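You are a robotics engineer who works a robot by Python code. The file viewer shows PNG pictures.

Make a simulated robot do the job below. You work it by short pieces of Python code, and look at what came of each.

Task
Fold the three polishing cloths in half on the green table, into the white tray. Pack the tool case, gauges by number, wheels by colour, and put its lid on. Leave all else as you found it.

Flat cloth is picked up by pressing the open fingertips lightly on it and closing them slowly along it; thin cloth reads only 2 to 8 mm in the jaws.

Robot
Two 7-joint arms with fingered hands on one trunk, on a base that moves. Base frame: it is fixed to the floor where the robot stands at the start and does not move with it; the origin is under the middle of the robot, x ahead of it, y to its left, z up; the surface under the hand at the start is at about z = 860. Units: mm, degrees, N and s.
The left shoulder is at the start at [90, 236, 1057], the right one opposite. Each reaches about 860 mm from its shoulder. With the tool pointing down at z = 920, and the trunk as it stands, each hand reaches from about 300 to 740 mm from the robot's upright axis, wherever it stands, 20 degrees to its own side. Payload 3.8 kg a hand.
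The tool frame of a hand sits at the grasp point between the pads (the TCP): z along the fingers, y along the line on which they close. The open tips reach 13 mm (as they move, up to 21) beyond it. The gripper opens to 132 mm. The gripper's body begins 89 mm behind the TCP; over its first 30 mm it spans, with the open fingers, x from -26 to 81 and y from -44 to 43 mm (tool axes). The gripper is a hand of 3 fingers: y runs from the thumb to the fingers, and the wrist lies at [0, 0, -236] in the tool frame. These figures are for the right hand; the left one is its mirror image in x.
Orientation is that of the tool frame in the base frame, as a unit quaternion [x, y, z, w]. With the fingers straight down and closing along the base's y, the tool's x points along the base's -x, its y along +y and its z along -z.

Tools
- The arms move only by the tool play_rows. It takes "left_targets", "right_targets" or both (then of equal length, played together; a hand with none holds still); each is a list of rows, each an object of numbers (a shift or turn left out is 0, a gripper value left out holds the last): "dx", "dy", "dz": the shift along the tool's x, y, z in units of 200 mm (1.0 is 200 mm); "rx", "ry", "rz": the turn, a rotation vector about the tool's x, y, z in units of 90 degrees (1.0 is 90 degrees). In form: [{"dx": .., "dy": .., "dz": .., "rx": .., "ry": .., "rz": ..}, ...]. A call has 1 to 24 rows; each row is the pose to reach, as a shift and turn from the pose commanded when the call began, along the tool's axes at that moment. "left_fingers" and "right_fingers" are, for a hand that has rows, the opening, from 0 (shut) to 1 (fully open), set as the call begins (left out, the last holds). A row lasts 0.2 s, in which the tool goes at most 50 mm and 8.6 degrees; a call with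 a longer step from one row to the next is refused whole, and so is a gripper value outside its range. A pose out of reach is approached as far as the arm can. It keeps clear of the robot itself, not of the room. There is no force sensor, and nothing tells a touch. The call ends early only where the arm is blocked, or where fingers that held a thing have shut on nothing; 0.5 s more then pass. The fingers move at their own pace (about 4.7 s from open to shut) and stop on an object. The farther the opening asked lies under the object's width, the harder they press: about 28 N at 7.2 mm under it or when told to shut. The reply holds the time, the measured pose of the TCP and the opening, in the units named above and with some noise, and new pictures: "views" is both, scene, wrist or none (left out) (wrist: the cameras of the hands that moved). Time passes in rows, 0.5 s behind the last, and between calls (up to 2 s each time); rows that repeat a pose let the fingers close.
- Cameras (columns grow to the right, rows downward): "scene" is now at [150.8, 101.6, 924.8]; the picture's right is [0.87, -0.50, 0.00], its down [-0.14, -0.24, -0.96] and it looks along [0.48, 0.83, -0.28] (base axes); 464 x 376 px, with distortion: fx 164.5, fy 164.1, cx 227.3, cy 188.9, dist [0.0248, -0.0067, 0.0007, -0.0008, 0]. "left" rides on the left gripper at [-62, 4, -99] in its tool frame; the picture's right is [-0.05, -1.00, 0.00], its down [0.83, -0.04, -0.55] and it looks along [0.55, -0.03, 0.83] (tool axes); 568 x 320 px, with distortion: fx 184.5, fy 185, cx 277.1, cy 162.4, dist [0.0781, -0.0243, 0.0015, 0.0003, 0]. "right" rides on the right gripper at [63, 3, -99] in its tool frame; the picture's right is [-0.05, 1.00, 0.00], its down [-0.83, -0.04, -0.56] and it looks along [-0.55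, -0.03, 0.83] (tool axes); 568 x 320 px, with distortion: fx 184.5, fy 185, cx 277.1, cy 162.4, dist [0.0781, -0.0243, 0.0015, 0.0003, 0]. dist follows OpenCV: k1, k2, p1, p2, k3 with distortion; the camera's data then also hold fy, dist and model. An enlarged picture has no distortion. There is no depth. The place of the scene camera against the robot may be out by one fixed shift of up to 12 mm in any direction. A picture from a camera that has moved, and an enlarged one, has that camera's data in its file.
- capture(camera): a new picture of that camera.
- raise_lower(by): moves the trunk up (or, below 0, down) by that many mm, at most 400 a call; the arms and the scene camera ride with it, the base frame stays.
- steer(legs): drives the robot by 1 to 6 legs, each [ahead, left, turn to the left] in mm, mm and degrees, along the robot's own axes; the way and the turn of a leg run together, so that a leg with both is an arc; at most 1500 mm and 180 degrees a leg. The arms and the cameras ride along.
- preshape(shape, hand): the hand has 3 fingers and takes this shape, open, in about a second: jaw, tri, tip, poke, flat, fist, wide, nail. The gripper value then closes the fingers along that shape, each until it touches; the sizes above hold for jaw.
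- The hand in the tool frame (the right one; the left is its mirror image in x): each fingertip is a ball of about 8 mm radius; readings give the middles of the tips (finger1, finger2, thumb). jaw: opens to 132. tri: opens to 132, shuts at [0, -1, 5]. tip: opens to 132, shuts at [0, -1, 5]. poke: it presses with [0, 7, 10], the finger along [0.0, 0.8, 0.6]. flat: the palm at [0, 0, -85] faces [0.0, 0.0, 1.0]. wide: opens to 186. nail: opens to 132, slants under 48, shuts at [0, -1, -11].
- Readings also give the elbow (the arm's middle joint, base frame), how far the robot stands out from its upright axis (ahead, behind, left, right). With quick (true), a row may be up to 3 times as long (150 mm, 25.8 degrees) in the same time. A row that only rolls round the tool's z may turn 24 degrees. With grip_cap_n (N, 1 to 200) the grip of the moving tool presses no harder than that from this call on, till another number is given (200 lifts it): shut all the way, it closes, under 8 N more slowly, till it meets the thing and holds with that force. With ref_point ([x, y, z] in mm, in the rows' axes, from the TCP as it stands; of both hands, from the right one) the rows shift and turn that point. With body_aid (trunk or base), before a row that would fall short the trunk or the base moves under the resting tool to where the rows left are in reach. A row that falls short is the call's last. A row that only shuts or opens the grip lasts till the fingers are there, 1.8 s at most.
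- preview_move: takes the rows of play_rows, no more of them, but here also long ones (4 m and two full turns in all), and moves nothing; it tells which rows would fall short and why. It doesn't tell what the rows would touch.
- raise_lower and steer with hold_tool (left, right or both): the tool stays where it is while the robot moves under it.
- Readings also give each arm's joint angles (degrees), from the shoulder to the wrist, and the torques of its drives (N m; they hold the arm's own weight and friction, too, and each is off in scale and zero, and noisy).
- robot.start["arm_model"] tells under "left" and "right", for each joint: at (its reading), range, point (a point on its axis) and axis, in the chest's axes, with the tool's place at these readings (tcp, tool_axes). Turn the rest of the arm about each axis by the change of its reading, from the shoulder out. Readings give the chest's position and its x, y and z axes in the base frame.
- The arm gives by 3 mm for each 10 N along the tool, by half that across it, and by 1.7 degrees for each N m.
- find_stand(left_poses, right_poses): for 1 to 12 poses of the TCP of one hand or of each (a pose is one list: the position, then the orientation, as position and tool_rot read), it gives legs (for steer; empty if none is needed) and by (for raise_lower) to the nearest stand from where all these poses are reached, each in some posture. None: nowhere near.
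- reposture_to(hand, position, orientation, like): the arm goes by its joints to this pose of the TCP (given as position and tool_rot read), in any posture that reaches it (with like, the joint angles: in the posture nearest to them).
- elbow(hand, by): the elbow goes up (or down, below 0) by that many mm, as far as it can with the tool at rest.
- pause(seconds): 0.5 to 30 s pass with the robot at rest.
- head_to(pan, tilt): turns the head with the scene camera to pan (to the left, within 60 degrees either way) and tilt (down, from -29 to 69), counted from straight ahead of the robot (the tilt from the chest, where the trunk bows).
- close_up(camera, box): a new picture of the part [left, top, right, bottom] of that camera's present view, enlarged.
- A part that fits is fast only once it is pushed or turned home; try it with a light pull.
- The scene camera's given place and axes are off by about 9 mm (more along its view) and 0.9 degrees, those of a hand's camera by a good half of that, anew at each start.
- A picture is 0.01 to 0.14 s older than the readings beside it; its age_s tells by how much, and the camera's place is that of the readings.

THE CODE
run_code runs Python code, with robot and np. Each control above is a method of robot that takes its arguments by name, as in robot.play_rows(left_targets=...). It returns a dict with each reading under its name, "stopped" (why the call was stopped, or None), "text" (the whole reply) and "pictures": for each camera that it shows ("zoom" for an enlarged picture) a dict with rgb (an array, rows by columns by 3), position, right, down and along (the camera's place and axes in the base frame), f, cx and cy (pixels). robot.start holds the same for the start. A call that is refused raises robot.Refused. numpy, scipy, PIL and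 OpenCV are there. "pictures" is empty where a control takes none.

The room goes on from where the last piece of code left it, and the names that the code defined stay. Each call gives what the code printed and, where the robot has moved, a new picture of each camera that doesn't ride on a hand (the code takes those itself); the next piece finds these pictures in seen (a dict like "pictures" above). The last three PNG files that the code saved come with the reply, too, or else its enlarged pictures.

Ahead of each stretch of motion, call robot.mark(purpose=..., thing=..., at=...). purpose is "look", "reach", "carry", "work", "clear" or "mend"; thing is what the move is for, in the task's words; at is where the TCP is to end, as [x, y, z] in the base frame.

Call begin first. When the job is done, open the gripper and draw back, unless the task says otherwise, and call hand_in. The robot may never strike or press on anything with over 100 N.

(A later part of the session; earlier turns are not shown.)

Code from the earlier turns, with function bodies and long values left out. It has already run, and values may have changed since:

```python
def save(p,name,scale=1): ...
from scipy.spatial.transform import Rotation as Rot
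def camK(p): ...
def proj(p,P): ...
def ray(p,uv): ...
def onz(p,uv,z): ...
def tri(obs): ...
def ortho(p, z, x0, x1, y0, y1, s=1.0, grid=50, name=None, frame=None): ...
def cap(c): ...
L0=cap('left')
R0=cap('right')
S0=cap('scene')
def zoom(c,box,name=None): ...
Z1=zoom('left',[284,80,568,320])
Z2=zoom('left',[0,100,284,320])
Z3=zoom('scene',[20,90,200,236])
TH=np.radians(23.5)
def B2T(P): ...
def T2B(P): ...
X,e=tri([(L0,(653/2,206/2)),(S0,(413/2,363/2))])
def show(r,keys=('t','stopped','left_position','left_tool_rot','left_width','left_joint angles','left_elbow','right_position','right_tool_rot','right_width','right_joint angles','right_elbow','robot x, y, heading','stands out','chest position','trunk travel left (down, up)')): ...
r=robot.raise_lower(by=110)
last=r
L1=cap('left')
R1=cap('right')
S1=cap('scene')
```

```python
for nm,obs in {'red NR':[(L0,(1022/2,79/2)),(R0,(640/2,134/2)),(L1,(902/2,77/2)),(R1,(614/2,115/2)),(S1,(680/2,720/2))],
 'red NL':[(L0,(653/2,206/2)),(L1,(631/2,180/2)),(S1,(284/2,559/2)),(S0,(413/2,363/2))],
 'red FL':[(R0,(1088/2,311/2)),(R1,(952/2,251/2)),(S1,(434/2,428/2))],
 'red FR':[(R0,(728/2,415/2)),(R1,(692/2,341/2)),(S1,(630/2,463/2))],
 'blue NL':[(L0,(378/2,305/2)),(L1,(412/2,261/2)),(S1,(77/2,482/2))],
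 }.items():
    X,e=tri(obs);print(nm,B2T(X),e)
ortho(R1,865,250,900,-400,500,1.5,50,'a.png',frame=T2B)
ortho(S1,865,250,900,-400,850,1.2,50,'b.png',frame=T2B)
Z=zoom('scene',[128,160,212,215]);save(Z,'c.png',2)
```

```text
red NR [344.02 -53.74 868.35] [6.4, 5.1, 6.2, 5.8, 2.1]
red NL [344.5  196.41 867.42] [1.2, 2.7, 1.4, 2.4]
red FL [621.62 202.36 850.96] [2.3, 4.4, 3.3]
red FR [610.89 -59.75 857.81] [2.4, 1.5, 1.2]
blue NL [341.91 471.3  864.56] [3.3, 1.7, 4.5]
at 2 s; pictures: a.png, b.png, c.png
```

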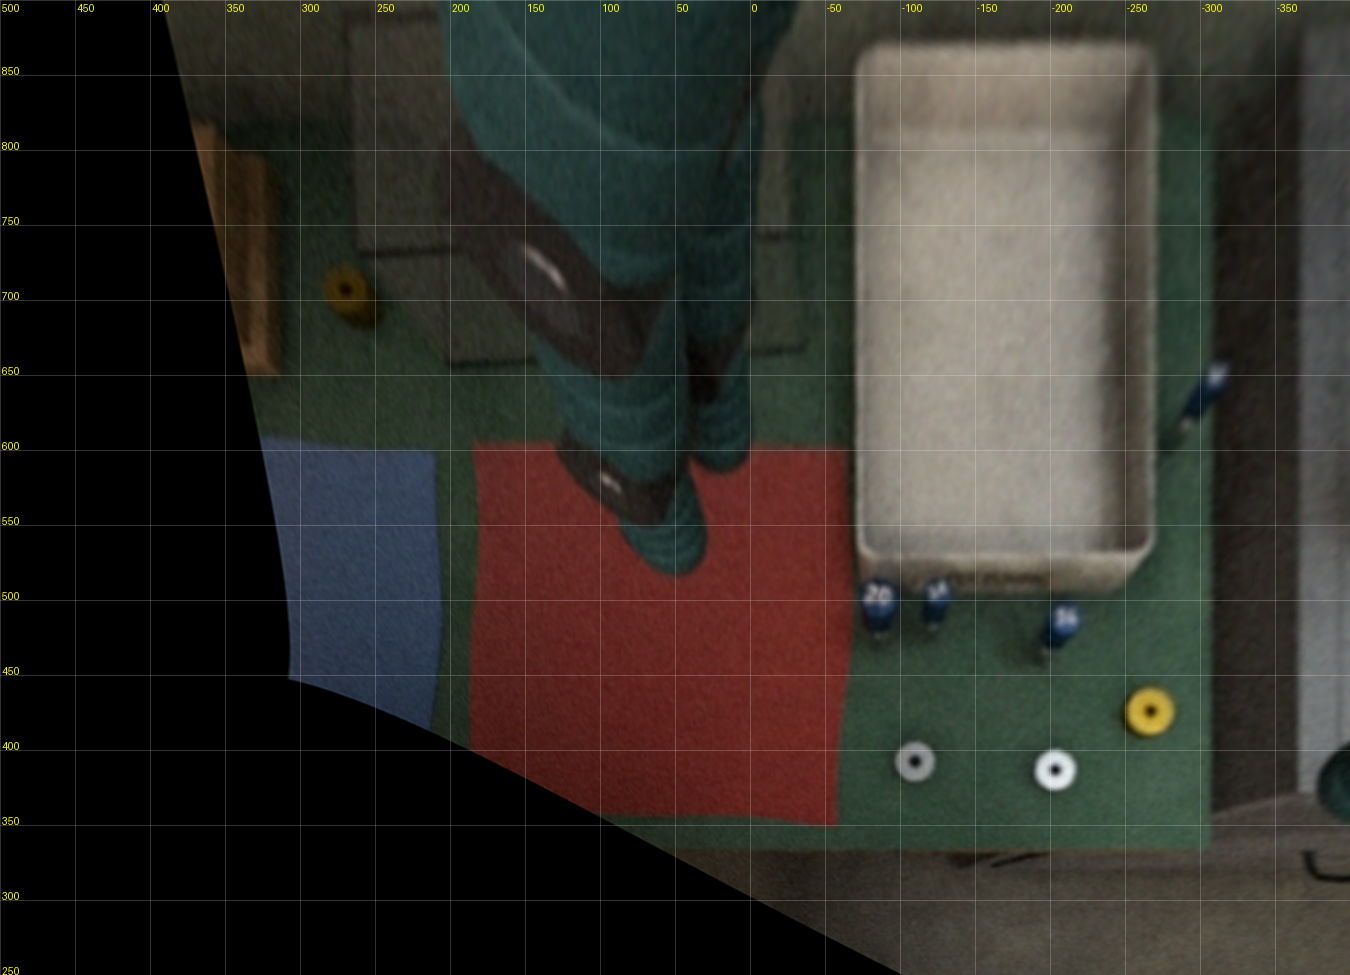

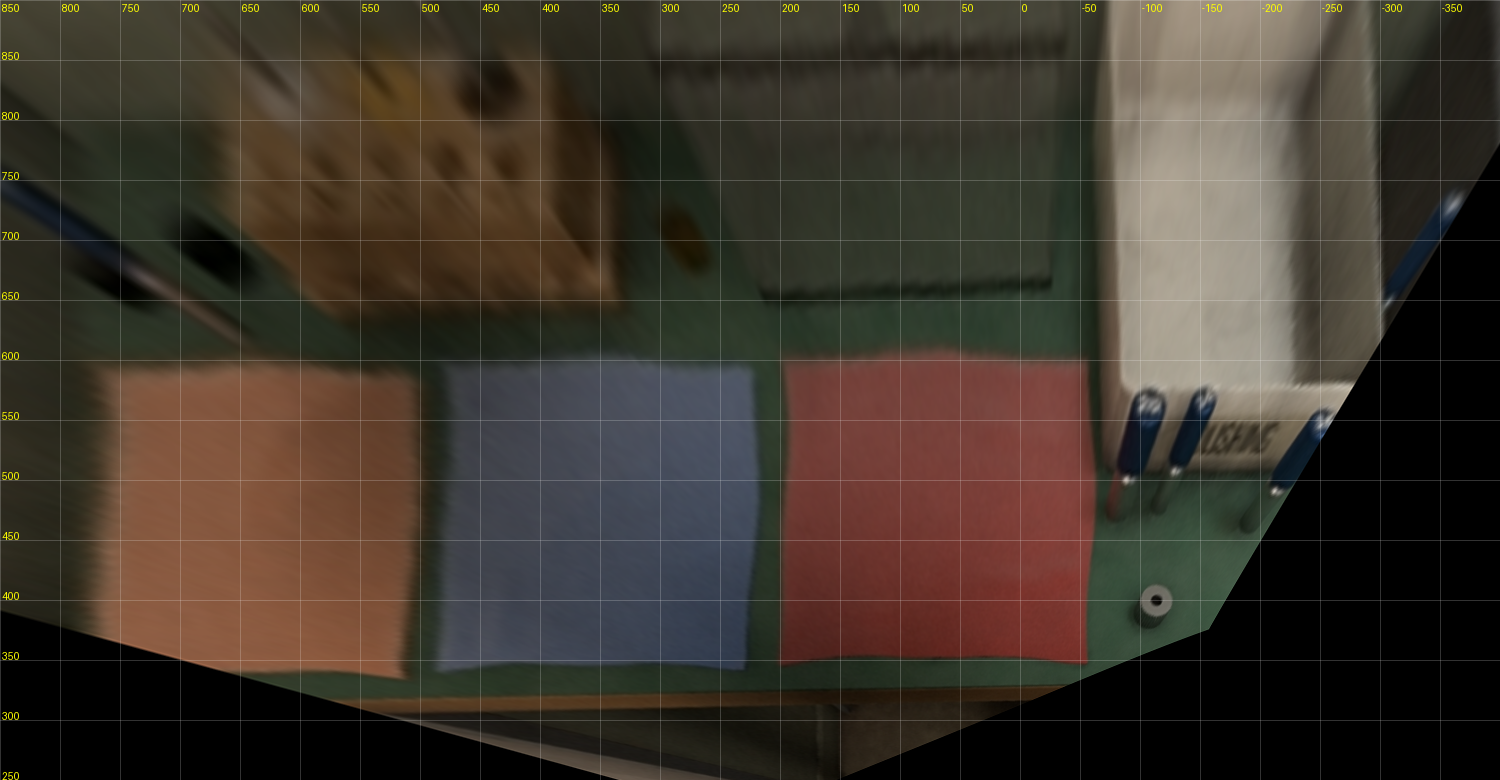

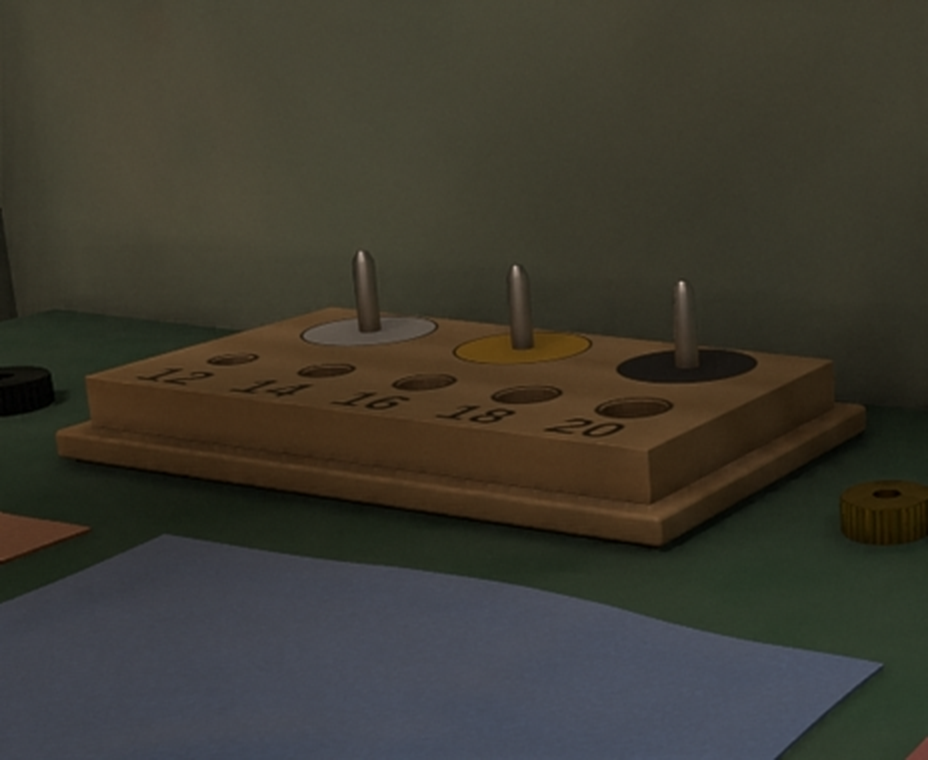

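```python
from scipy.optimize import least_squares
AM=robot.start['arm_model']
def rotm(ax,a):
    ax=np.asarray(ax,float); ax=ax/np.linalg.norm(ax)
    K=np.array([[0,-ax[2],ax[1]],[ax[2],0,-ax[0]],[-ax[1],ax[0],0]])
    return np.eye(3)+np.sin(a)*K+(1-np.cos(a))*K@K
def fk_chest(h,q):
    m=AM[h];R=np.eye(3);t=np.zeros(3);pts=[];axs=[]
    for i in range(7):
        p=np.array(m['point'][i]);pts.append(R@p+t);axs.append(R@np.array(m['axis'][i]))
        Ri=rotm(m['axis'][i],np.radians(q[i]-m['at'][i]))
        t=t+R@(p-Ri@p);R=R@Ri
    return R@np.array(m['tcp'])+t,R@np.array(m['tool_axes']).T,np.array(pts),np.array(axs)
def chest_of(r): return np.array(r['chest position']),np.array(r['chest axes']).T
def fk(h,q,ch):
    p,R,pts,axs=fk_chest(h,q);c,C=ch
    return C@p+c,C@R,pts@C.T+c
for h in ['left','right']:
    p,R,pts=fk(h,last[h+'_joint angles'],chest_of(last));print(p,last[h+'_position'],Rot.from_matrix(R).as_quat());print(pts)
print(chest_of(last))
def Rdown(yaw):
    # fingers down, tool y (thumb->fingers) at yaw degrees left of base +y
    return rotm([0,0,1],np.radians(yaw))@np.diag([-1.,1,-1])
def Q(R): return [float(x) for x in Rot.from_matrix(R).as_quat()]
def pose(P,R): return [float(x) for x in P]+Q(R)
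for nm,vc in [('red',70),('blue',350),('orange',630),('tray',-158)]:
    un,uf=(375,575) if nm!='tray' else (560,760)
    for far in ['left','right']:
        Pn=T2B([un,vc,880]);Pf=T2B([uf,vc,880])
        Pl,Pr=(Pf,Pn) if far=='left' else (Pn,Pf)
        r=robot.find_stand(left_poses=[pose(Pl,Rdown(23.5+180))],right_poses=[pose(Pr,Rdown(23.5))])
        print(nm,far,r['text'].replace('\n',' | '))
```

```text
[ 259.49  400.54 1188.64] [259.5, 400.6, 1188.5] [0. 1. 0. 0.]
[[  13.37  173.7  1169.87]
 [  34.59  238.72 1179.13]
 [  18.75  325.78 1218.06]
 [   6.67  526.61 1324.53]
 [  92.34  501.45 1368.83]
 [ 258.5   400.42 1424.94]
 [ 258.81  400.47 1369.95]]
[ 372.54   37.09 1113.42] [372.6, 37.1, 1113.3] [0. 1. 0. 0.]
[[  13.37 -174.1  1169.87]
 [  37.14 -235.37 1190.99]
 [ 132.03 -246.6  1206.16]
 [ 355.02 -245.19 1251.29]
 [ 380.08 -155.33 1286.63]
 [ 371.71   36.72 1349.82]
 [ 371.94   36.81 1294.82]]
(array([  -6.3,   -0.2, 1173.5]), array([[ 0.98,  0.  ,  0.18],
       [ 0.  ,  1.  ,  0.  ],
       [-0.18,  0.  ,  0.98]]))
red left legs: [[0.0, 75.0, 0.0]] | by: 0.0
red right legs: [[75.0, 225.0, 0.0]] | by: 0.0
blue left legs: [[75.0, 225.0, 0.0]] | by: 0.0
blue right legs: [[-75.0, 375.0, 0.0], [0.0, 0.0, 15.0]] | by: -100.0
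orange left legs: [[0.0, 450.0, 0.0], [0.0, 0.0, 15.0]] | by: 0.0
orange right legs: [[0.0, 375.0, 0.0], [0.0, 0.0, 60.0]] | by: -100.0
tray left legs: [[150.0, 75.0, 0.0], [0.0, 0.0, -15.0]] | by: -100.0
tray right legs: [[225.0, 150.0, 0.0], [0.0, 0.0, 15.0]] | by: 0.0
at 2 s; pictures: scene
```

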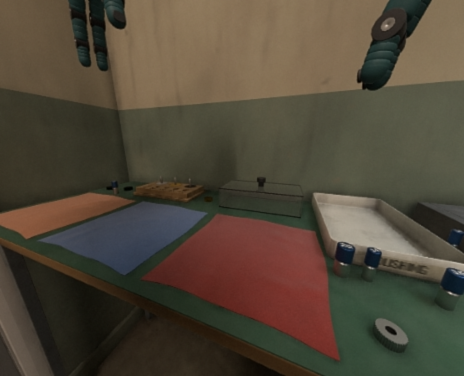

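```python
print(proj(L1,[S1['position']])*2, proj(L0,[S0['position']])*2)
ortho(L1,850,-300,450,-400,600,1.0,50,'a.png')
ortho(L0,850,-300,450,-400,600,1.0,50,'b.png')
Z=zoom('left',[300,70,568,260]);save(Z,'c.png',2)
```

```text
[[1014.58  328.28]] [[916.64 344.24]]
at 2 s; pictures: a.png, b.png, c.png
```

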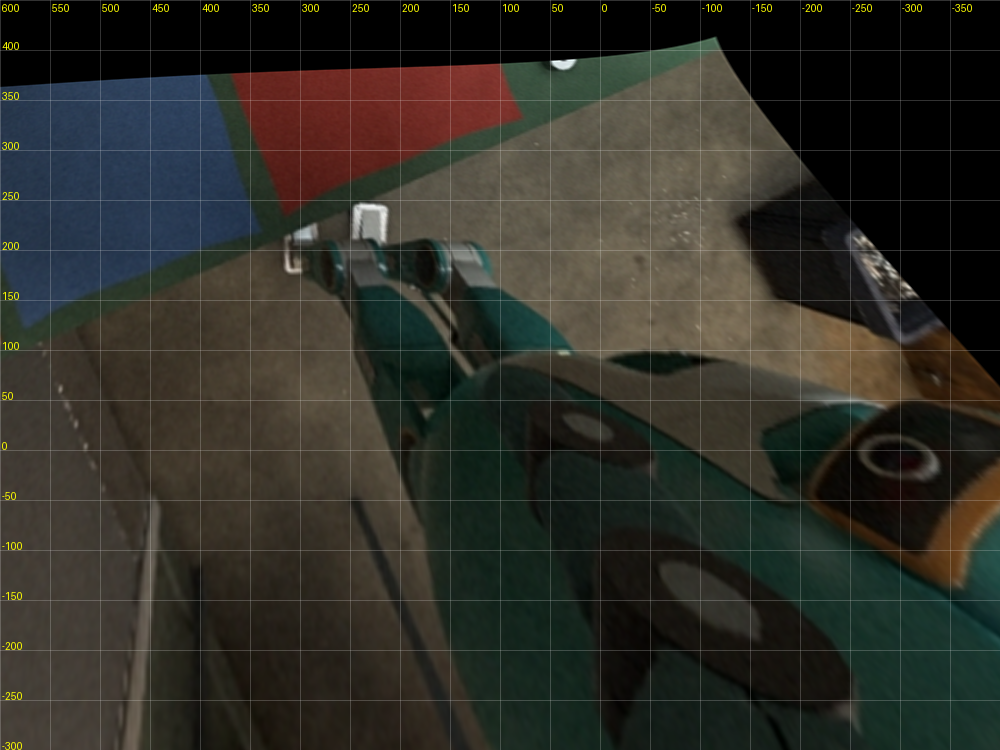

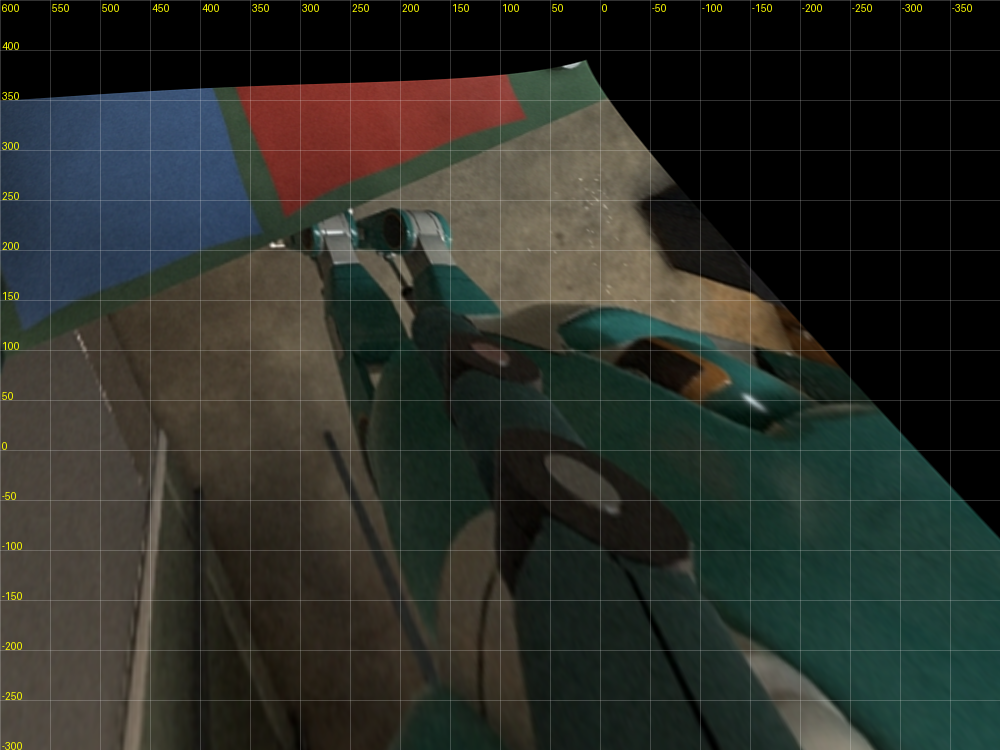

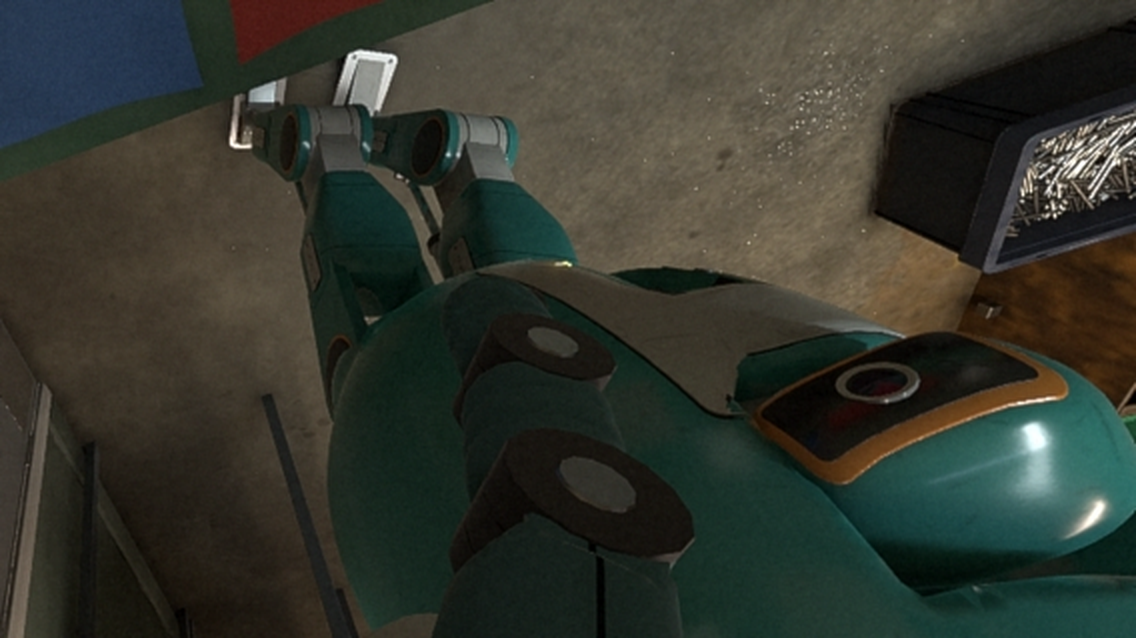

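```python
from scipy.spatial.transform import Slerp
CMD={}
def meas(r,h): return np.array(r[h+'_position'],float),Rot.from_quat(r[h+'_tool_rot']).as_matrix()
def sync(r,hands=('left','right')):
    for h in hands: CMD[h]=meas(r,h)
sync(last)
def torow(base,tgt):
    P0,R0=base;P,R=tgt
    d=R0.T@(np.asarray(P,float)-P0)/200; rv=np.degrees(Rot.from_matrix(R0.T@R).as_rotvec())/90
    return dict(dx=float(d[0]),dy=float(d[1]),dz=float(d[2]),rx=float(rv[0]),ry=float(rv[1]),rz=float(rv[2]))
def TR(yaw,tilt_v=0,tilt_u=0):
    # tool rotation (base axes) from table yaw; tilts about the table's v and u axes
    return rotm([0,0,1],TH)@rotm([1,0,0],np.radians(tilt_u))@rotm([0,1,0],np.radians(tilt_v))@Rdown(yaw)
def TP(u,v,z): return T2B([u,v,z])
def stand_of(r):
    x,y,h=r['robot x, y, heading']; t=B2T([x,y,0]); return np.array([t[0],t[1],h-np.degrees(TH)])
def as_if(stand,tg):
    # pose tg seen from 'stand' -> the same pose relative to the robot as it stands now
    s0=stand_of(last);P,R=tg
    Rz=rotm([0,0,1],np.radians(s0[2]-stand[2]))
    return Rz@(P-TP(stand[0],stand[1],0))+TP(s0[0],s0[1],0),Rz@R
def prev(L=None,R=None,stand=None):
    kw={}
    for h,W in (('left',L),('right',R)):
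        if W is not None: kw[h+'_targets']=[torow(CMD[h],as_if(stand,w) if stand is not None else w) for w in W]
    return robot.preview_move(**kw)
print(stand_of(last))
r=prev(L=[(TP(500,250,1100),TR(-90)),(TP(565,70,1000),TR(-180)),(TP(565,70,878),TR(-180))],R=[(TP(385,0,1050),TR(0)),(TP(385,70,1000),TR(0)),(TP(385,70,878),TR(0))],stand=(0,100,-23.5))
print(r.keys());print(r['text'])
r=prev(L=[(TP(500,250,1100),TR(90)),(TP(565,70,1000),TR(180)),(TP(565,70,878),TR(180))],R=[(TP(385,0,1050),TR(0)),(TP(385,70,1000),TR(0)),(TP(385,70,878),TR(0))],stand=(0,100,-23.5))
print(r['text'])
```

```text
[ -1.7  -0.9 -23.7]
dict_keys(['stopped', 'text', 'left hand would fall short', 'left fingertips at the last pose, as now bent (base frame)', 'right fingertips at the last pose, as now bent (base frame)', 'pictures'])
left hand would fall short: row 2, 3 (row 2: joint 7 at its end (1 is at the shoulder); short by 55.0 mm and 23.0 degrees; another posture of the arm reaches the last pose; with body_aid the robot looks for a place from which the rows are in reach)
left fingertips at the last pose, as now bent (base frame): [[547.0, 121.0, 873.0], [569.0, 131.0, 873.0], [499.0, 263.0, 874.0]]
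right fingertips at the last pose, as now bent (base frame): [[324.0, 186.0, 874.0], [346.0, 196.0, 874.0], [394.0, 54.0, 875.0]]
left hand would fall short: row 2, 3 (row 2: joint 7 at its end (1 is at the shoulder); short by 19.0 mm and 24.0 degrees; another posture of the arm reaches the last pose; with body_aid the robot looks for a place from which the rows are in reach)
left fingertips at the last pose, as now bent (base frame): [[547.0, 121.0, 873.0], [569.0, 131.0, 873.0], [499.0, 263.0, 874.0]]
right fingertips at the last pose, as now bent (base frame): [[324.0, 186.0, 874.0], [346.0, 196.0, 874.0], [394.0, 54.0, 875.0]]
at 2 s; pictures: scene
```

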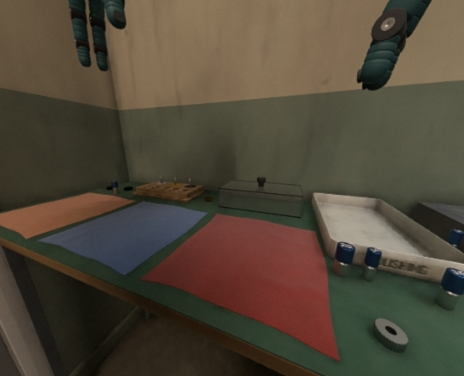

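```python
CH_REL=None
def chest_at(stand,r=None):
    r=r or last
    c,C=chest_of(r); return as_if_from(stand_of(r),stand,(c,C))
def as_if_from(s0,s1,tg):
    P,R=tg;Rz=rotm([0,0,1],np.radians(s1[2]-s0[2]))
    return Rz@(P-TP(s0[0],s0[1],0))+TP(s1[0],s1[1],0),Rz@R
def ik(h,tg,ch,q0,steps=60):
    # damped least squares, least change
    q=np.array(q0,float);lim=np.array(AM[h]['range']);c,C=ch
    Pt=C.T@(tg[0]-c);Rt=C.T@tg[1]
    for it in range(steps):
        p,R,pts,axs=fk_chest(h,q)
        e=np.r_[Pt-p,200*Rot.from_matrix(Rt@R.T).as_rotvec()]
        if np.linalg.norm(e)<0.3:break
        J=np.vstack([np.cross(axs,p-pts).T,200*axs.T])
        if np.linalg.norm(e)>60:e=e*60/np.linalg.norm(e)
        w=np.ones(7)
        for k in range(3):
            Jw=J*w;dq=w*(Jw.T@np.linalg.solve(Jw@Jw.T+100*np.eye(6),e));qn=q+np.degrees(dq)
            bad=(qn<lim[:,0]+2)|(qn>lim[:,1]-2)
            if not (bad&(w>0)).any():break
            w[bad]=0
        q=np.clip(qn,lim[:,0]+1,lim[:,1]-1)
    p,R,pts,axs=fk_chest(h,q)
    err=np.linalg.norm(np.r_[Pt-p,200*Rot.from_matrix(Rt@R.T).as_rotvec()])
    return q,err,B2T(pts@C.T+c)
def segd(a,b,c,d):
    t=np.linspace(0,1,25)[:,None];A=a+(b-a)*t;B=c+(d-c)*t
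    return np.min(np.linalg.norm(A[:,None]-B[None],axis=2))
def pair(stand,tl,tr,ql,qr):
    ch=chest_at(stand);out=[]
    res={}
    for h,t,q in (('left',tl,ql),('right',tr,qr)):
        qq,e,pts=ik(h,t,ch,q);res[h]=(qq,pts,B2T(t[0]))
        print(' ',h,'err %.0f'%e,qq.round(0),'elbow',pts[3].round(0))
    S={h:[(res[h][1][1],res[h][1][3]),(res[h][1][3],res[h][1][5]),(res[h][1][5],res[h][2])] for h in res}
    print('  min arm-arm',round(min(segd(*a,*b) for a in S['left'] for b in S['right'])))
qL=last['left_joint angles'];qR=last['right_joint angles']
qLf=[70,60,-28,100,-100,100,0]
for nm,st,un,uf,vc in [('red',(0,100,-23.5),385,565,70),('tray',(130,-100,-25),570,750,-185),('tray',(130,-30,-25),570,750,-185)]:
    for z in (878,1070):
        for yl in (0,180):
            print(nm,st,z,'left yaw',yl)
            pair(st,(TP(uf,vc,z),TR(yl)),(TP(un,vc,z),TR(0)),qL if yl==0 else [70,60,-28,100,-50,100,120],qR)
```

```text
red (0, 100, -23.5) 878 left yaw 0
  left err 0 [  72.   47.  -54.   84. -106.   95.  -19.] elbow [ 440.  341. 1099.]
  right err 0 [ 91.  11. -74.  87.  79. -89. -21.] elbow [ 253. -198. 1123.]
  min arm-arm 163
red (0, 100, -23.5) 878 left yaw 180
  left err 0 [  75.   49.  -59.   84. -102.   91.  162.] elbow [ 443.  343. 1114.]
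  right err 0 [ 91.  11. -74.  87.  79. -89. -21.] elbow [ 253. -198. 1123.]
  min arm-arm 164
red (0, 100, -23.5) 1070 left yaw 0
  left err 0 [ 98.  56. -63.  82. -84. 102. -18.] elbow [ 447.  336. 1239.]
  right err 0 [ 108.   15.  -59.   85.   95. -104.  -20.] elbow [ 258. -190. 1232.]
  min arm-arm 165
red (0, 100, -23.5) 1070 left yaw 180
  left err 0 [ 94.  53. -56.  82. -88. 107. 162.] elbow [ 450.  332. 1219.]
  right err 0 [ 108.   15.  -59.   85.   95. -104.  -20.] elbow [ 258. -190. 1232.]
  min arm-arm 165
tray (130, -100, -25) 878 left yaw 0
  left err 0 [  79.   36.  -54.   59. -108.   93.  -30.] elbow [ 577.   59. 1110.]
  right err 0 [ 91.  13. -72.  75.  79. -89. -35.] elbow [ 374. -410. 1127.]
  min arm-arm 147
tray (130, -100, -25) 878 left yaw 180
  left err 0 [  82.   38.  -61.   59. -103.   89.  151.] elbow [ 580.   61. 1123.]
  right err 0 [ 91.  13. -72.  75.  79. -89. -35.] elbow [ 374. -410. 1127.]
  min arm-arm 148
tray (130, -100, -25) 1070 left yaw 0
  left err 0 [103.  44. -67.  56. -87. 102. -30.] elbow [ 580.   53. 1243.]
  right err 0 [ 108.   16.  -60.   72.   92. -104.  -35.] elbow [ 379. -403. 1232.]
  min arm-arm 147
tray (130, -100, -25) 1070 left yaw 180
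  left err 0 [100.  42. -59.  56. -93. 105. 150.] elbow [ 582.   50. 1229.]
  right err 0 [ 108.   16.  -60.   72.   92. -104.  -35.] elbow [ 379. -403. 1232.]
  min arm-arm 146
tray (130, -30, -25) 878 left yaw 0
  left err 0 [  87.   23.  -56.   38. -109.   90.  -35.] elbow [ 556.   42. 1126.]
  right err 0 [ 88.  22. -70.  79.  79. -89. -40.] elbow [ 355. -392. 1124.]
  min arm-arm 137
tray (130, -30, -25) 878 left yaw 180
  left err 0 [  89.   24.  -64.   38. -102.   87.  146.] elbow [ 558.   44. 1135.]
  right err 0 [ 88.  22. -70.  79.  79. -89. -40.] elbow [ 355. -392. 1124.]
  min arm-arm 138
tray (130, -30, -25) 1070 left yaw 0
  left err 0 [108.  27. -70.  32. -88. 101. -37.] elbow [ 551.   31. 1250.]
  right err 0 [ 104.   25.  -59.   77.   92. -106.  -40.] elbow [ 363. -385. 1226.]
  min arm-arm 132
tray (130, -30, -25) 1070 left yaw 180
  left err 0 [107.  27. -63.  32. -95. 103. 143.] elbow [ 552.   30. 1243.]
  right err 0 [ 104.   25.  -59.   77.   92. -106.  -40.] elbow [ 363. -385. 1226.]
  min arm-arm 132
at 2 s; pictures: none, as the robot has not moved
```

```python
print('stand base',B2T(onz(R1,[(70/2,330/2),(135/2,360/2)],0)),'bin',B2T(onz(L1,[(1030/2,265/2),(1045/2,200/2)],0)))
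print('bench handles',B2T(tri([(R0,(260/2,275/2)),(R1,(297/2,251/2))])[0]))
print('bench corner',tri([(R0,(562/2,615/2)),(R1,(560/2,522/2))]),B2T(tri([(R0,(562/2,615/2)),(R1,(560/2,522/2))])[0]))
c,D=ray(S0,[(22,133),(28,133),(2,60)]);c=B2T(c);D=B2T(D)
for vv in (740,790): print('door handle if v=',vv,c+D*((vv-c[1])/D[:,1])[:,None])
qL2=[70,60,-28,100,-50,100,100]
for nm,st,un,uf,vc in [('red',(0,20,25),385,565,70),('red',(30,-30,25),385,565,70),('tray',(130,-290,25),570,750,-185),('tray',(130,-330,20),570,750,-185),('blue',(20,260,25),385,565,350),('orange',(-20,350,45),385,560,630)]:
    for z in (878,1070):
        print(nm,st,z)
        pair(st,(TP(un,vc,z),TR(180)),(TP(uf,vc,z),TR(0)),qL2,qR)
    r=prev(L=[as_if_from((0,0,0),st,(TP(330,330,1120),TR(90))),(TP(un,vc,1070),TR(180)),(TP(un,vc,878),TR(180))],R=[as_if_from((0,0,0),st,(TP(450,-100,1100),TR(-20))),(TP(uf,vc,1070),TR(0)),(TP(uf,vc,878),TR(0))],stand=st)
    print('   ',r['text'].split('\n')[0][:300])
```

```text
stand base [[  223.62 -2081.96     0.  ]
 [  421.46 -2015.02     0.  ]] bin [[ -693.12 -1136.87     0.  ]
 [ -441.95 -1120.33    -0.  ]]
bench handles [ 337.85 -685.65  492.14]
bench corner (array([864.35,  16.72, 912.49]), [0.0, 0.0]) [ 799.33 -329.32  912.49]
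door handle if v= 740 [[ 230.86  740.    942.15]
 [ 241.19  740.    942.49]
 [ 236.37  740.   1107.24]]
door handle if v= 790 [[ 234.54  790.    943.38]
 [ 245.6   790.    943.74]
 [ 240.44  790.   1120.14]]
red (0, 20, 25) 878
  left err 0 [  90.   12.  -73.   87. -102.   90.  157.] elbow [ 240.  332. 1121.]
  right err 0 [ 77.  50. -63.  84.  81. -88. -17.] elbow [ 452. -207. 1128.]
  min arm-arm 167
red (0, 20, 25) 1070
  left err 0 [112.  18. -65.  85. -80.  99. 157.] elbow [ 242.  328. 1255.]
  right err 0 [  94.   53.  -56.   81.   92. -107.  -16.] elbow [ 456. -195. 1219.]
  min arm-arm 167
    every row is in reach
red (30, -30, 25) 878
  left err 0 [  86.   21.  -72.   99. -103.   92.  158.] elbow [ 248.  336. 1112.]
  right err 0 [ 80.  44. -65.  83.  80. -89. -10.] elbow [ 483. -217. 1126.]
  min arm-arm 173
red (30, -30, 25) 1070
  left err 0 [108.  27. -63.  97. -79. 100. 159.] elbow [ 254.  333. 1249.]
  right err 0 [  96.   47.  -57.   80.   92. -106.  -10.] elbow [ 486. -206. 1221.]
  min arm-arm 173
    every row is in reach
tray (130, -290, 25) 878
  left err 0 [  90.   14.  -71.   75. -102.   89.  143.] elbow [ 367.   35. 1123.]
  right err 0 [ 84.  36. -65.  56.  80. -87. -29.] elbow [ 579. -430. 1133.]
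  min arm-arm 148
tray (130, -290, 25) 1070
  left err 0 [110.  19. -64.  73. -84. 101. 143.] elbow [ 370.   29. 1246.]
  right err 0 [ 101.   40.  -61.   52.   87. -105.  -30.] elbow [ 578. -418. 1232.]
  min arm-arm 145
    every row is in reach
tray (130, -330, 20) 878
  left err 0 [  85.   26.  -68.   84. -103.   91.  144.] elbow [ 371.   38. 1116.]
  right err 0 [ 93.  15. -67.  25.  81. -85. -42.] elbow [ 530. -385. 1144.]
  min arm-arm 122
tray (130, -330, 20) 1070
  left err 0 [104.  30. -62.  82. -84. 103. 145.] elbow [ 378.   34. 1237.]
  right err 1 [ 112.   14.  -65.   11.   85. -101.  -49.] elbow [ 507. -354. 1252.]
  min arm-arm 103
    every row is in reach
blue (20, 260, 25) 878
  left err 0 [  87.   19.  -72.   96. -103.   91.  157.] elbow [ 244.  614. 1114.]
  right err 0 [ 80.  45. -65.  82.  80. -89. -12.] elbow [ 473.   66. 1126.]
  min arm-arm 172
blue (20, 260, 25) 1070
  left err 0 [108.  25. -63.  94. -80. 100. 158.] elbow [ 249.  611. 1250.]
  right err 0 [  96.   48.  -57.   80.   92. -106.  -12.] elbow [ 476.   77. 1221.]
  min arm-arm 172
    every row is in reach
orange (-20, 350, 45) 878
  left err 0 [  91.   12.  -69.   64. -102.   89.  114.] elbow [ 101.  724. 1125.]
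  right err 0 [ 83.  41. -64.  56.  81. -87. -13.] elbow [ 463.  348. 1133.]
  min arm-arm 166
orange (-20, 350, 45) 1070
  left err 0 [109.  16. -63.  61. -88. 103. 114.] elbow [ 107.  719. 1241.]
  right err 0 [ 100.   44.  -60.   53.   87. -105.  -15.] elbow [ 459.  359. 1232.]
  min arm-arm 164
    every row is in reach
at 2 s; pictures: scene
```

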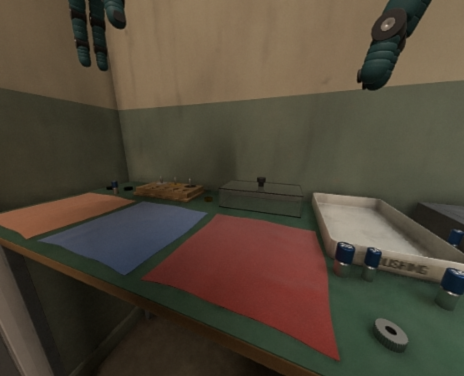

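```python
def leg_to(stand,s0=None):
    s0=stand_of(last) if s0 is None else np.array(s0,float)
    th=np.radians(stand[2]-s0[2]);d=np.array([stand[0]-s0[0],stand[1]-s0[1],0.])
    d=rotm([0,0,1],-np.radians(s0[2])-th/2)@d
    k=1 if abs(th)<1e-6 else (th/2)/np.sin(th/2)
    return [float(d[0]*k),float(d[1]*k),float(np.degrees(th))]
def rep(r):
    print('t',r['t'],'stopped',r['stopped'],'stand',stand_of(r).round(1),'chest',np.array(r['chest position']),'head',r.get('head pan, tilt'))
    for h in ('left','right'):
        P,R=meas(r,h);Rt=rotm([0,0,1],-TH)@R
        yaw=np.degrees(np.arctan2(-Rt[0,1],Rt[1,1]))
        print(' ',h,B2T(P).round(1),'cmd',B2T(CMD[h][0]).round(1),'yaw %.1f'%yaw,'zax',Rt[:,2].round(3),'w',r[h+'_width'],'elbow',B2T(r[h+'_elbow']).round(0),'q',np.round(r[h+'_joint angles']).astype(int))
def walk(*stands,**kw):
    global last
    legs=[];s0=stand_of(last)
    for s in stands: legs.append(leg_to(s,s0));s0=s
    r=robot.steer(legs=legs,**kw);last=r;sync(r);rep(r);return r
robot.mark(purpose='reach',thing='red polishing cloth',at=list(TP(283,123,1113)))
r=walk((0,-120,35))
print(r['text'])
```

```text
t 5.4 stopped None stand [   3.9 -120.    35.2] chest [  46.9 -114.7 1173.5] head [45.8, 16.3]
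  left [ -17.2  356.3 1189.3] cmd [ -17.2  356.3 1189.3] yaw 35.2 zax [ 0.  0. -1.] w 131.7 elbow [-297.  313. 1325.] q [ 70 122 -29 118 -51 106 -59]
  right [ 285.2  124.6 1113.8] cmd [ 285.2  124.6 1113.8] yaw 34.8 zax [ 0.  0. -1.] w 131.7 elbow [ 434. -115. 1252.] q [ 107   29  -55   96  101 -108    3]
t: 5.4
left_position: [-157.8, 319.9, 1189.3]
left_tool_rot: [-0.49, 0.872, 0.001, 0.002]
left_width: 131.7
left_shape: jaw
left_fingertips: [[-12.9, 73.9, 4.3], [12.5, 73.8, 5.0], [0.1, -74.7, 3.7]]
left_joint angles: [70.4, 121.7, -28.8, 118.2, -51.0, 105.8, -58.9]
left_joint torques: [3.47, 5.23, 3.66, -4.64, -0.08, 0.1, 0.07]
left_elbow: [-396.9, 169.1, 1324.9]
right_position: [211.9, 228.0, 1113.8]
right_tool_rot: [-0.487, 0.873, 0.001, 0.002]
right_width: 131.7
right_shape: jaw
right_fingertips: [[11.8, 74.0, 4.9], [-12.4, 74.0, 4.6], [0.1, -74.7, 4.6]]
right_joint angles: [106.8, 29.3, -55.0, 96.0, 101.3, -108.2, 3.0]
right_joint torques: [13.95, 4.95, 7.41, -1.69, 0.02, -0.03, -0.06]
right_elbow: [443.9, 67.2, 1252.1]
trunk travel left (down, up): [-469.0, 12.0]
robot x, y, heading: [51.4, -108.5, 58.7]
stands out: [430.0, 280.0, 600.0, 320.0]
chest position: [46.9, -114.7, 1173.5]
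chest axes: [[0.5103, 0.8407, -0.1815], [-0.8548, 0.5189, 0.0002], [0.0943, 0.155, 0.9834]]
head pan, tilt: [45.8, 16.3]
at 5 s; pictures: scene
```

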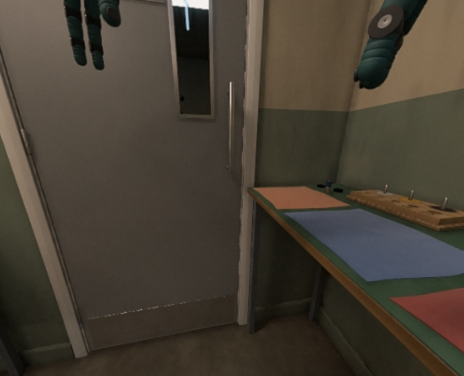

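```python
def spline_path(start,wps,mm=45,deg=8,n=None,ease=True,blend=0.0):
    # poses along start->wps, equal 'effort' spacing, eased ends; returns (fn(s in 0..1), rows needed)
    W=[start]+list(wps)
    cost=[max(np.linalg.norm(b[0]-a[0])/mm,np.degrees(Rot.from_matrix(a[1].T@b[1]).magnitude())/deg,1e-6) for a,b in zip(W[:-1],W[1:])]
    T=np.r_[0,np.cumsum(cost)];tot=T[-1]
    Ps=np.array([w[0] for w in W]);sl=Slerp(T,Rot.from_matrix([w[1] for w in W]))
    def lin(t): return np.array([np.interp(t,T,Ps[:,i]) for i in range(3)])
    def fn(s):
        t=min(max(s,0),1)*tot
        b=min(blend,t,tot-t)
        P=np.mean([lin(t+x) for x in np.linspace(-b,b,9)],0) if b>0 else lin(t)
        return P,sl([min(t,tot)]).as_matrix()[0]
    return fn,tot
def prof(tot,ease=True):
    n=max(1,int(np.ceil(tot-1e-6)))
    if not ease or n<3: return np.arange(1,n+1)/n
    n=max(3,int(np.ceil(tot+1.1)))
    w=np.ones(n);w[0]=0.55;w[-1]=0.35
    return np.cumsum(w)/w.sum()
def play(L=None,R=None,lf=None,rf=None,quiet=False,**kw):
    # L,R: lists of poses, one per row
    global last
    n=len(L if L is not None else R);i=0;out=None
    nch=int(np.ceil(n/24));sz=int(np.ceil(n/nch))
    while i<n:
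        k=dict(kw)
        for h,W,f in (('left',L,lf),('right',R,rf)):
            if W is not None:
                k[h+'_targets']=[torow(CMD[h],w) for w in W[i:i+sz]]
                if f is not None: k[h+'_fingers']=float(f)
        out=robot.play_rows(**k);last=out
        for h,W in (('left',L),('right',R)):
            if W is not None: CMD[h]=W[i:i+sz][-1]
        if out['stopped'] or 'short' in out['text']:
            print('!!',out['text']);sync(out);break
        i+=sz
    if not quiet: rep(out)
    return out
def plan(L=None,R=None,mm=45,deg=8,blend=0.0,ease=True,minrows=1):
    F={}
    for h,W in (('left',L),('right',R)):
        if W is not None: F[h]=spline_path(CMD[h],W,mm,deg,blend=blend)
    ss=prof(max(max(f[1] for f in F.values()),minrows),ease)
    return [[F[h][0](s) for s in ss] if h in F else None for h in ('left','right')]
def check(L,R):
    def thin(W):
        if W is None or len(W)<=24: return W
        return [W[int(round(i))] for i in np.linspace(0,len(W)-1,24)]
    r=prev(thin(L),thin(R));t=r['text'].split('\n')
    return ('short' not in r['text']),[x for x in t if 'fingertips' not in x]
def go(L=None,R=None,lf=None,rf=None,mm=45,deg=8,blend=0.0,ease=True,minrows=1,force=False,quiet=False,**kw):
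    PL,PR=plan(L,R,mm,deg,blend,ease,minrows)
    ok,t=check(PL,PR)
    if not ok and not force:
        print('NOT MOVED',t);raise RuntimeError('preview short')
    return play(PL,PR,lf,rf,quiet,**kw)
def head(pan,tilt):
    global last
    r=robot.head_to(pan=float(pan),tilt=float(tilt));last=r;return r['pictures']['scene']
robot.mark(purpose='look',thing='red polishing cloth',at=list(CMD['right'][0]))
S2=head(-20,25)
robot.mark(purpose='reach',thing='red polishing cloth',at=list(TP(565,70,980)))
r=go(L=[(TP(250,200,1120),TR(110)),(TP(385,70,980),TR(180))],R=[(TP(480,70,1080),TR(15)),(TP(565,70,980),TR(0))],lf=0.42,rf=0.42,blend=3)
print(r['left_fingertips'],r['right_fingertips'])
L2=cap('left');R2=cap('right');S3=cap('scene')
save(L2,'a.png',2);save(R2,'b.png',2);save(S3,'c.png',2)
```

```text
t 11.6 stopped None stand [   3.7 -119.9   35.2] chest [  46.1 -115.  1173.9] head [-20.0, 25.1]
  left [384.8  70.2 979.5] cmd [385.  70. 980.] yaw -180.0 zax [ 0.  0. -1.] w 54.8 elbow [ 164.  270. 1235.] q [107  26 -79  87 -82  86 138]
  right [565.2  69.6 980. ] cmd [565.  70. 980.] yaw 0.0 zax [-0.  0. -1.] w 55.1 elbow [ 483. -218. 1208.] q [ 95  47 -72  72  94 -91 -10]
[[-11.6, 35.1, 5.8], [11.9, 34.9, 4.9], [-0.1, -36.6, 4.3]] [[11.6, 36.2, 5.3], [-12.1, 35.5, 4.5], [0.1, -36.8, 4.4]]
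at 12 s; pictures: scene, a.png, b.png, c.png
```

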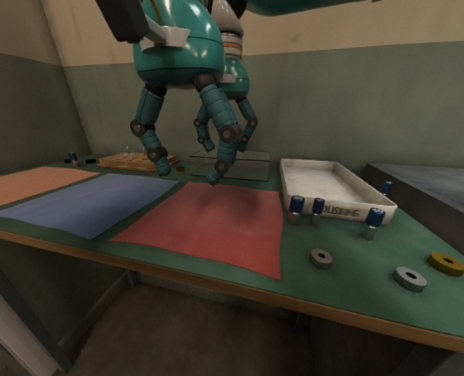

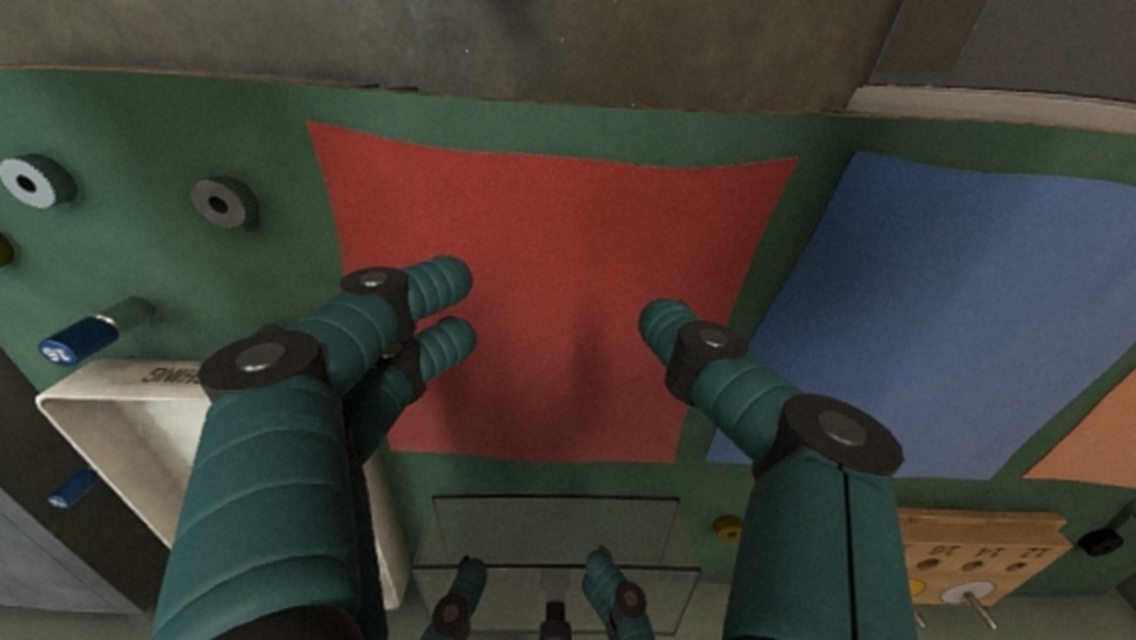

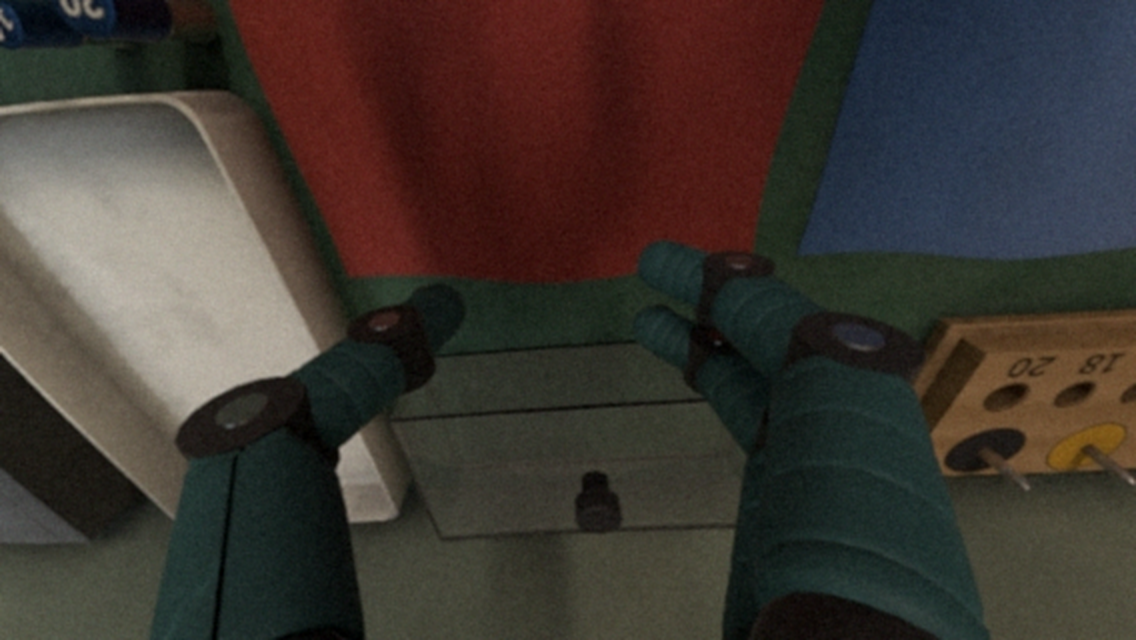

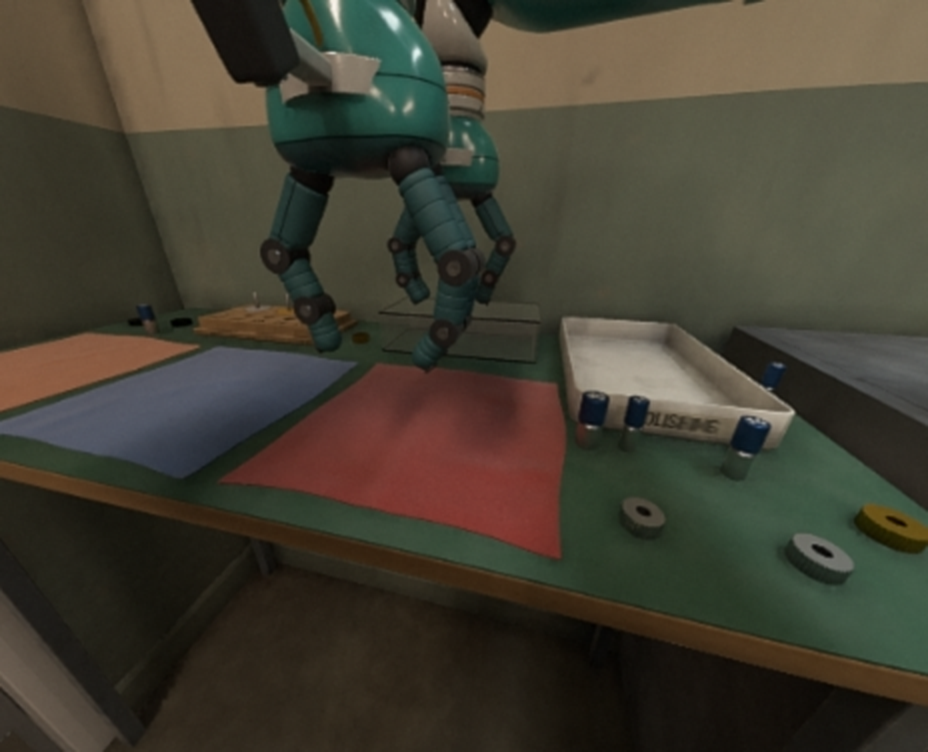

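```python
VIEWS={}
def keep(name,p,cam,r=None):
    p=dict(p);p['cam']=cam;p['r']=r or last;VIEWS[name]=p;return p
def corner_zoom(c,uv,half=24,name=None):
    h=half; w=h*568/320 if c!='scene' else h*464/376
    W,H=(568,320) if c!='scene' else (464,376)
    x0=int(np.clip(uv[0]-w,0,W-2*w));y0=int(np.clip(uv[1]-h,0,H-2*h))
    return zoom(c,[x0,y0,int(x0+2*w),int(y0+2*h)],name)
ortho(L2,865,300,700,-150,300,2,25,'a.png',frame=T2B)
ortho(R2,865,400,850,-150,450,2,25,'b.png',frame=T2B)
for nm,obs in {'red NR':[(L2,(307/2,121/2)),(L0,(1022/2,79/2)),(L1,(902/2,77/2))],
 'red NL':[(L2,(799/2,157/2)),(L0,(653/2,206/2)),(L1,(631/2,180/2))],
 'red FL':[(L2,(676/2,462/2)),(R0,(1088/2,311/2)),(R1,(952/2,251/2))],
 'red FR':[(L2,(390/2,450/2)),(R2,(350/2,277/2)),(R0,(728/2,415/2)),(R1,(692/2,341/2))],
 'blue FR':[(L2,(705/2,461/2)),(R2,(799/2,254/2)),(R1,(986/2,234/2))],
 }.items():
    X,e=tri(obs);print(nm,B2T(X),e)
```

```text
red NR [345.82 -37.54 885.89] [4.2, 3.9, 1.9]
red NL [348.32 196.67 872.67] [6.7, 1.9, 5.0]
red FL [612.48 192.81 860.91] [2.6, 0.6, 3.0]
red FR [602.67 -60.86 865.91] [0.8, 0.7, 1.6, 1.3]
blue FR [601.85 214.49 866.5 ] [2.5, 0.7, 3.0]
at 12 s; pictures: a.png, b.png
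```

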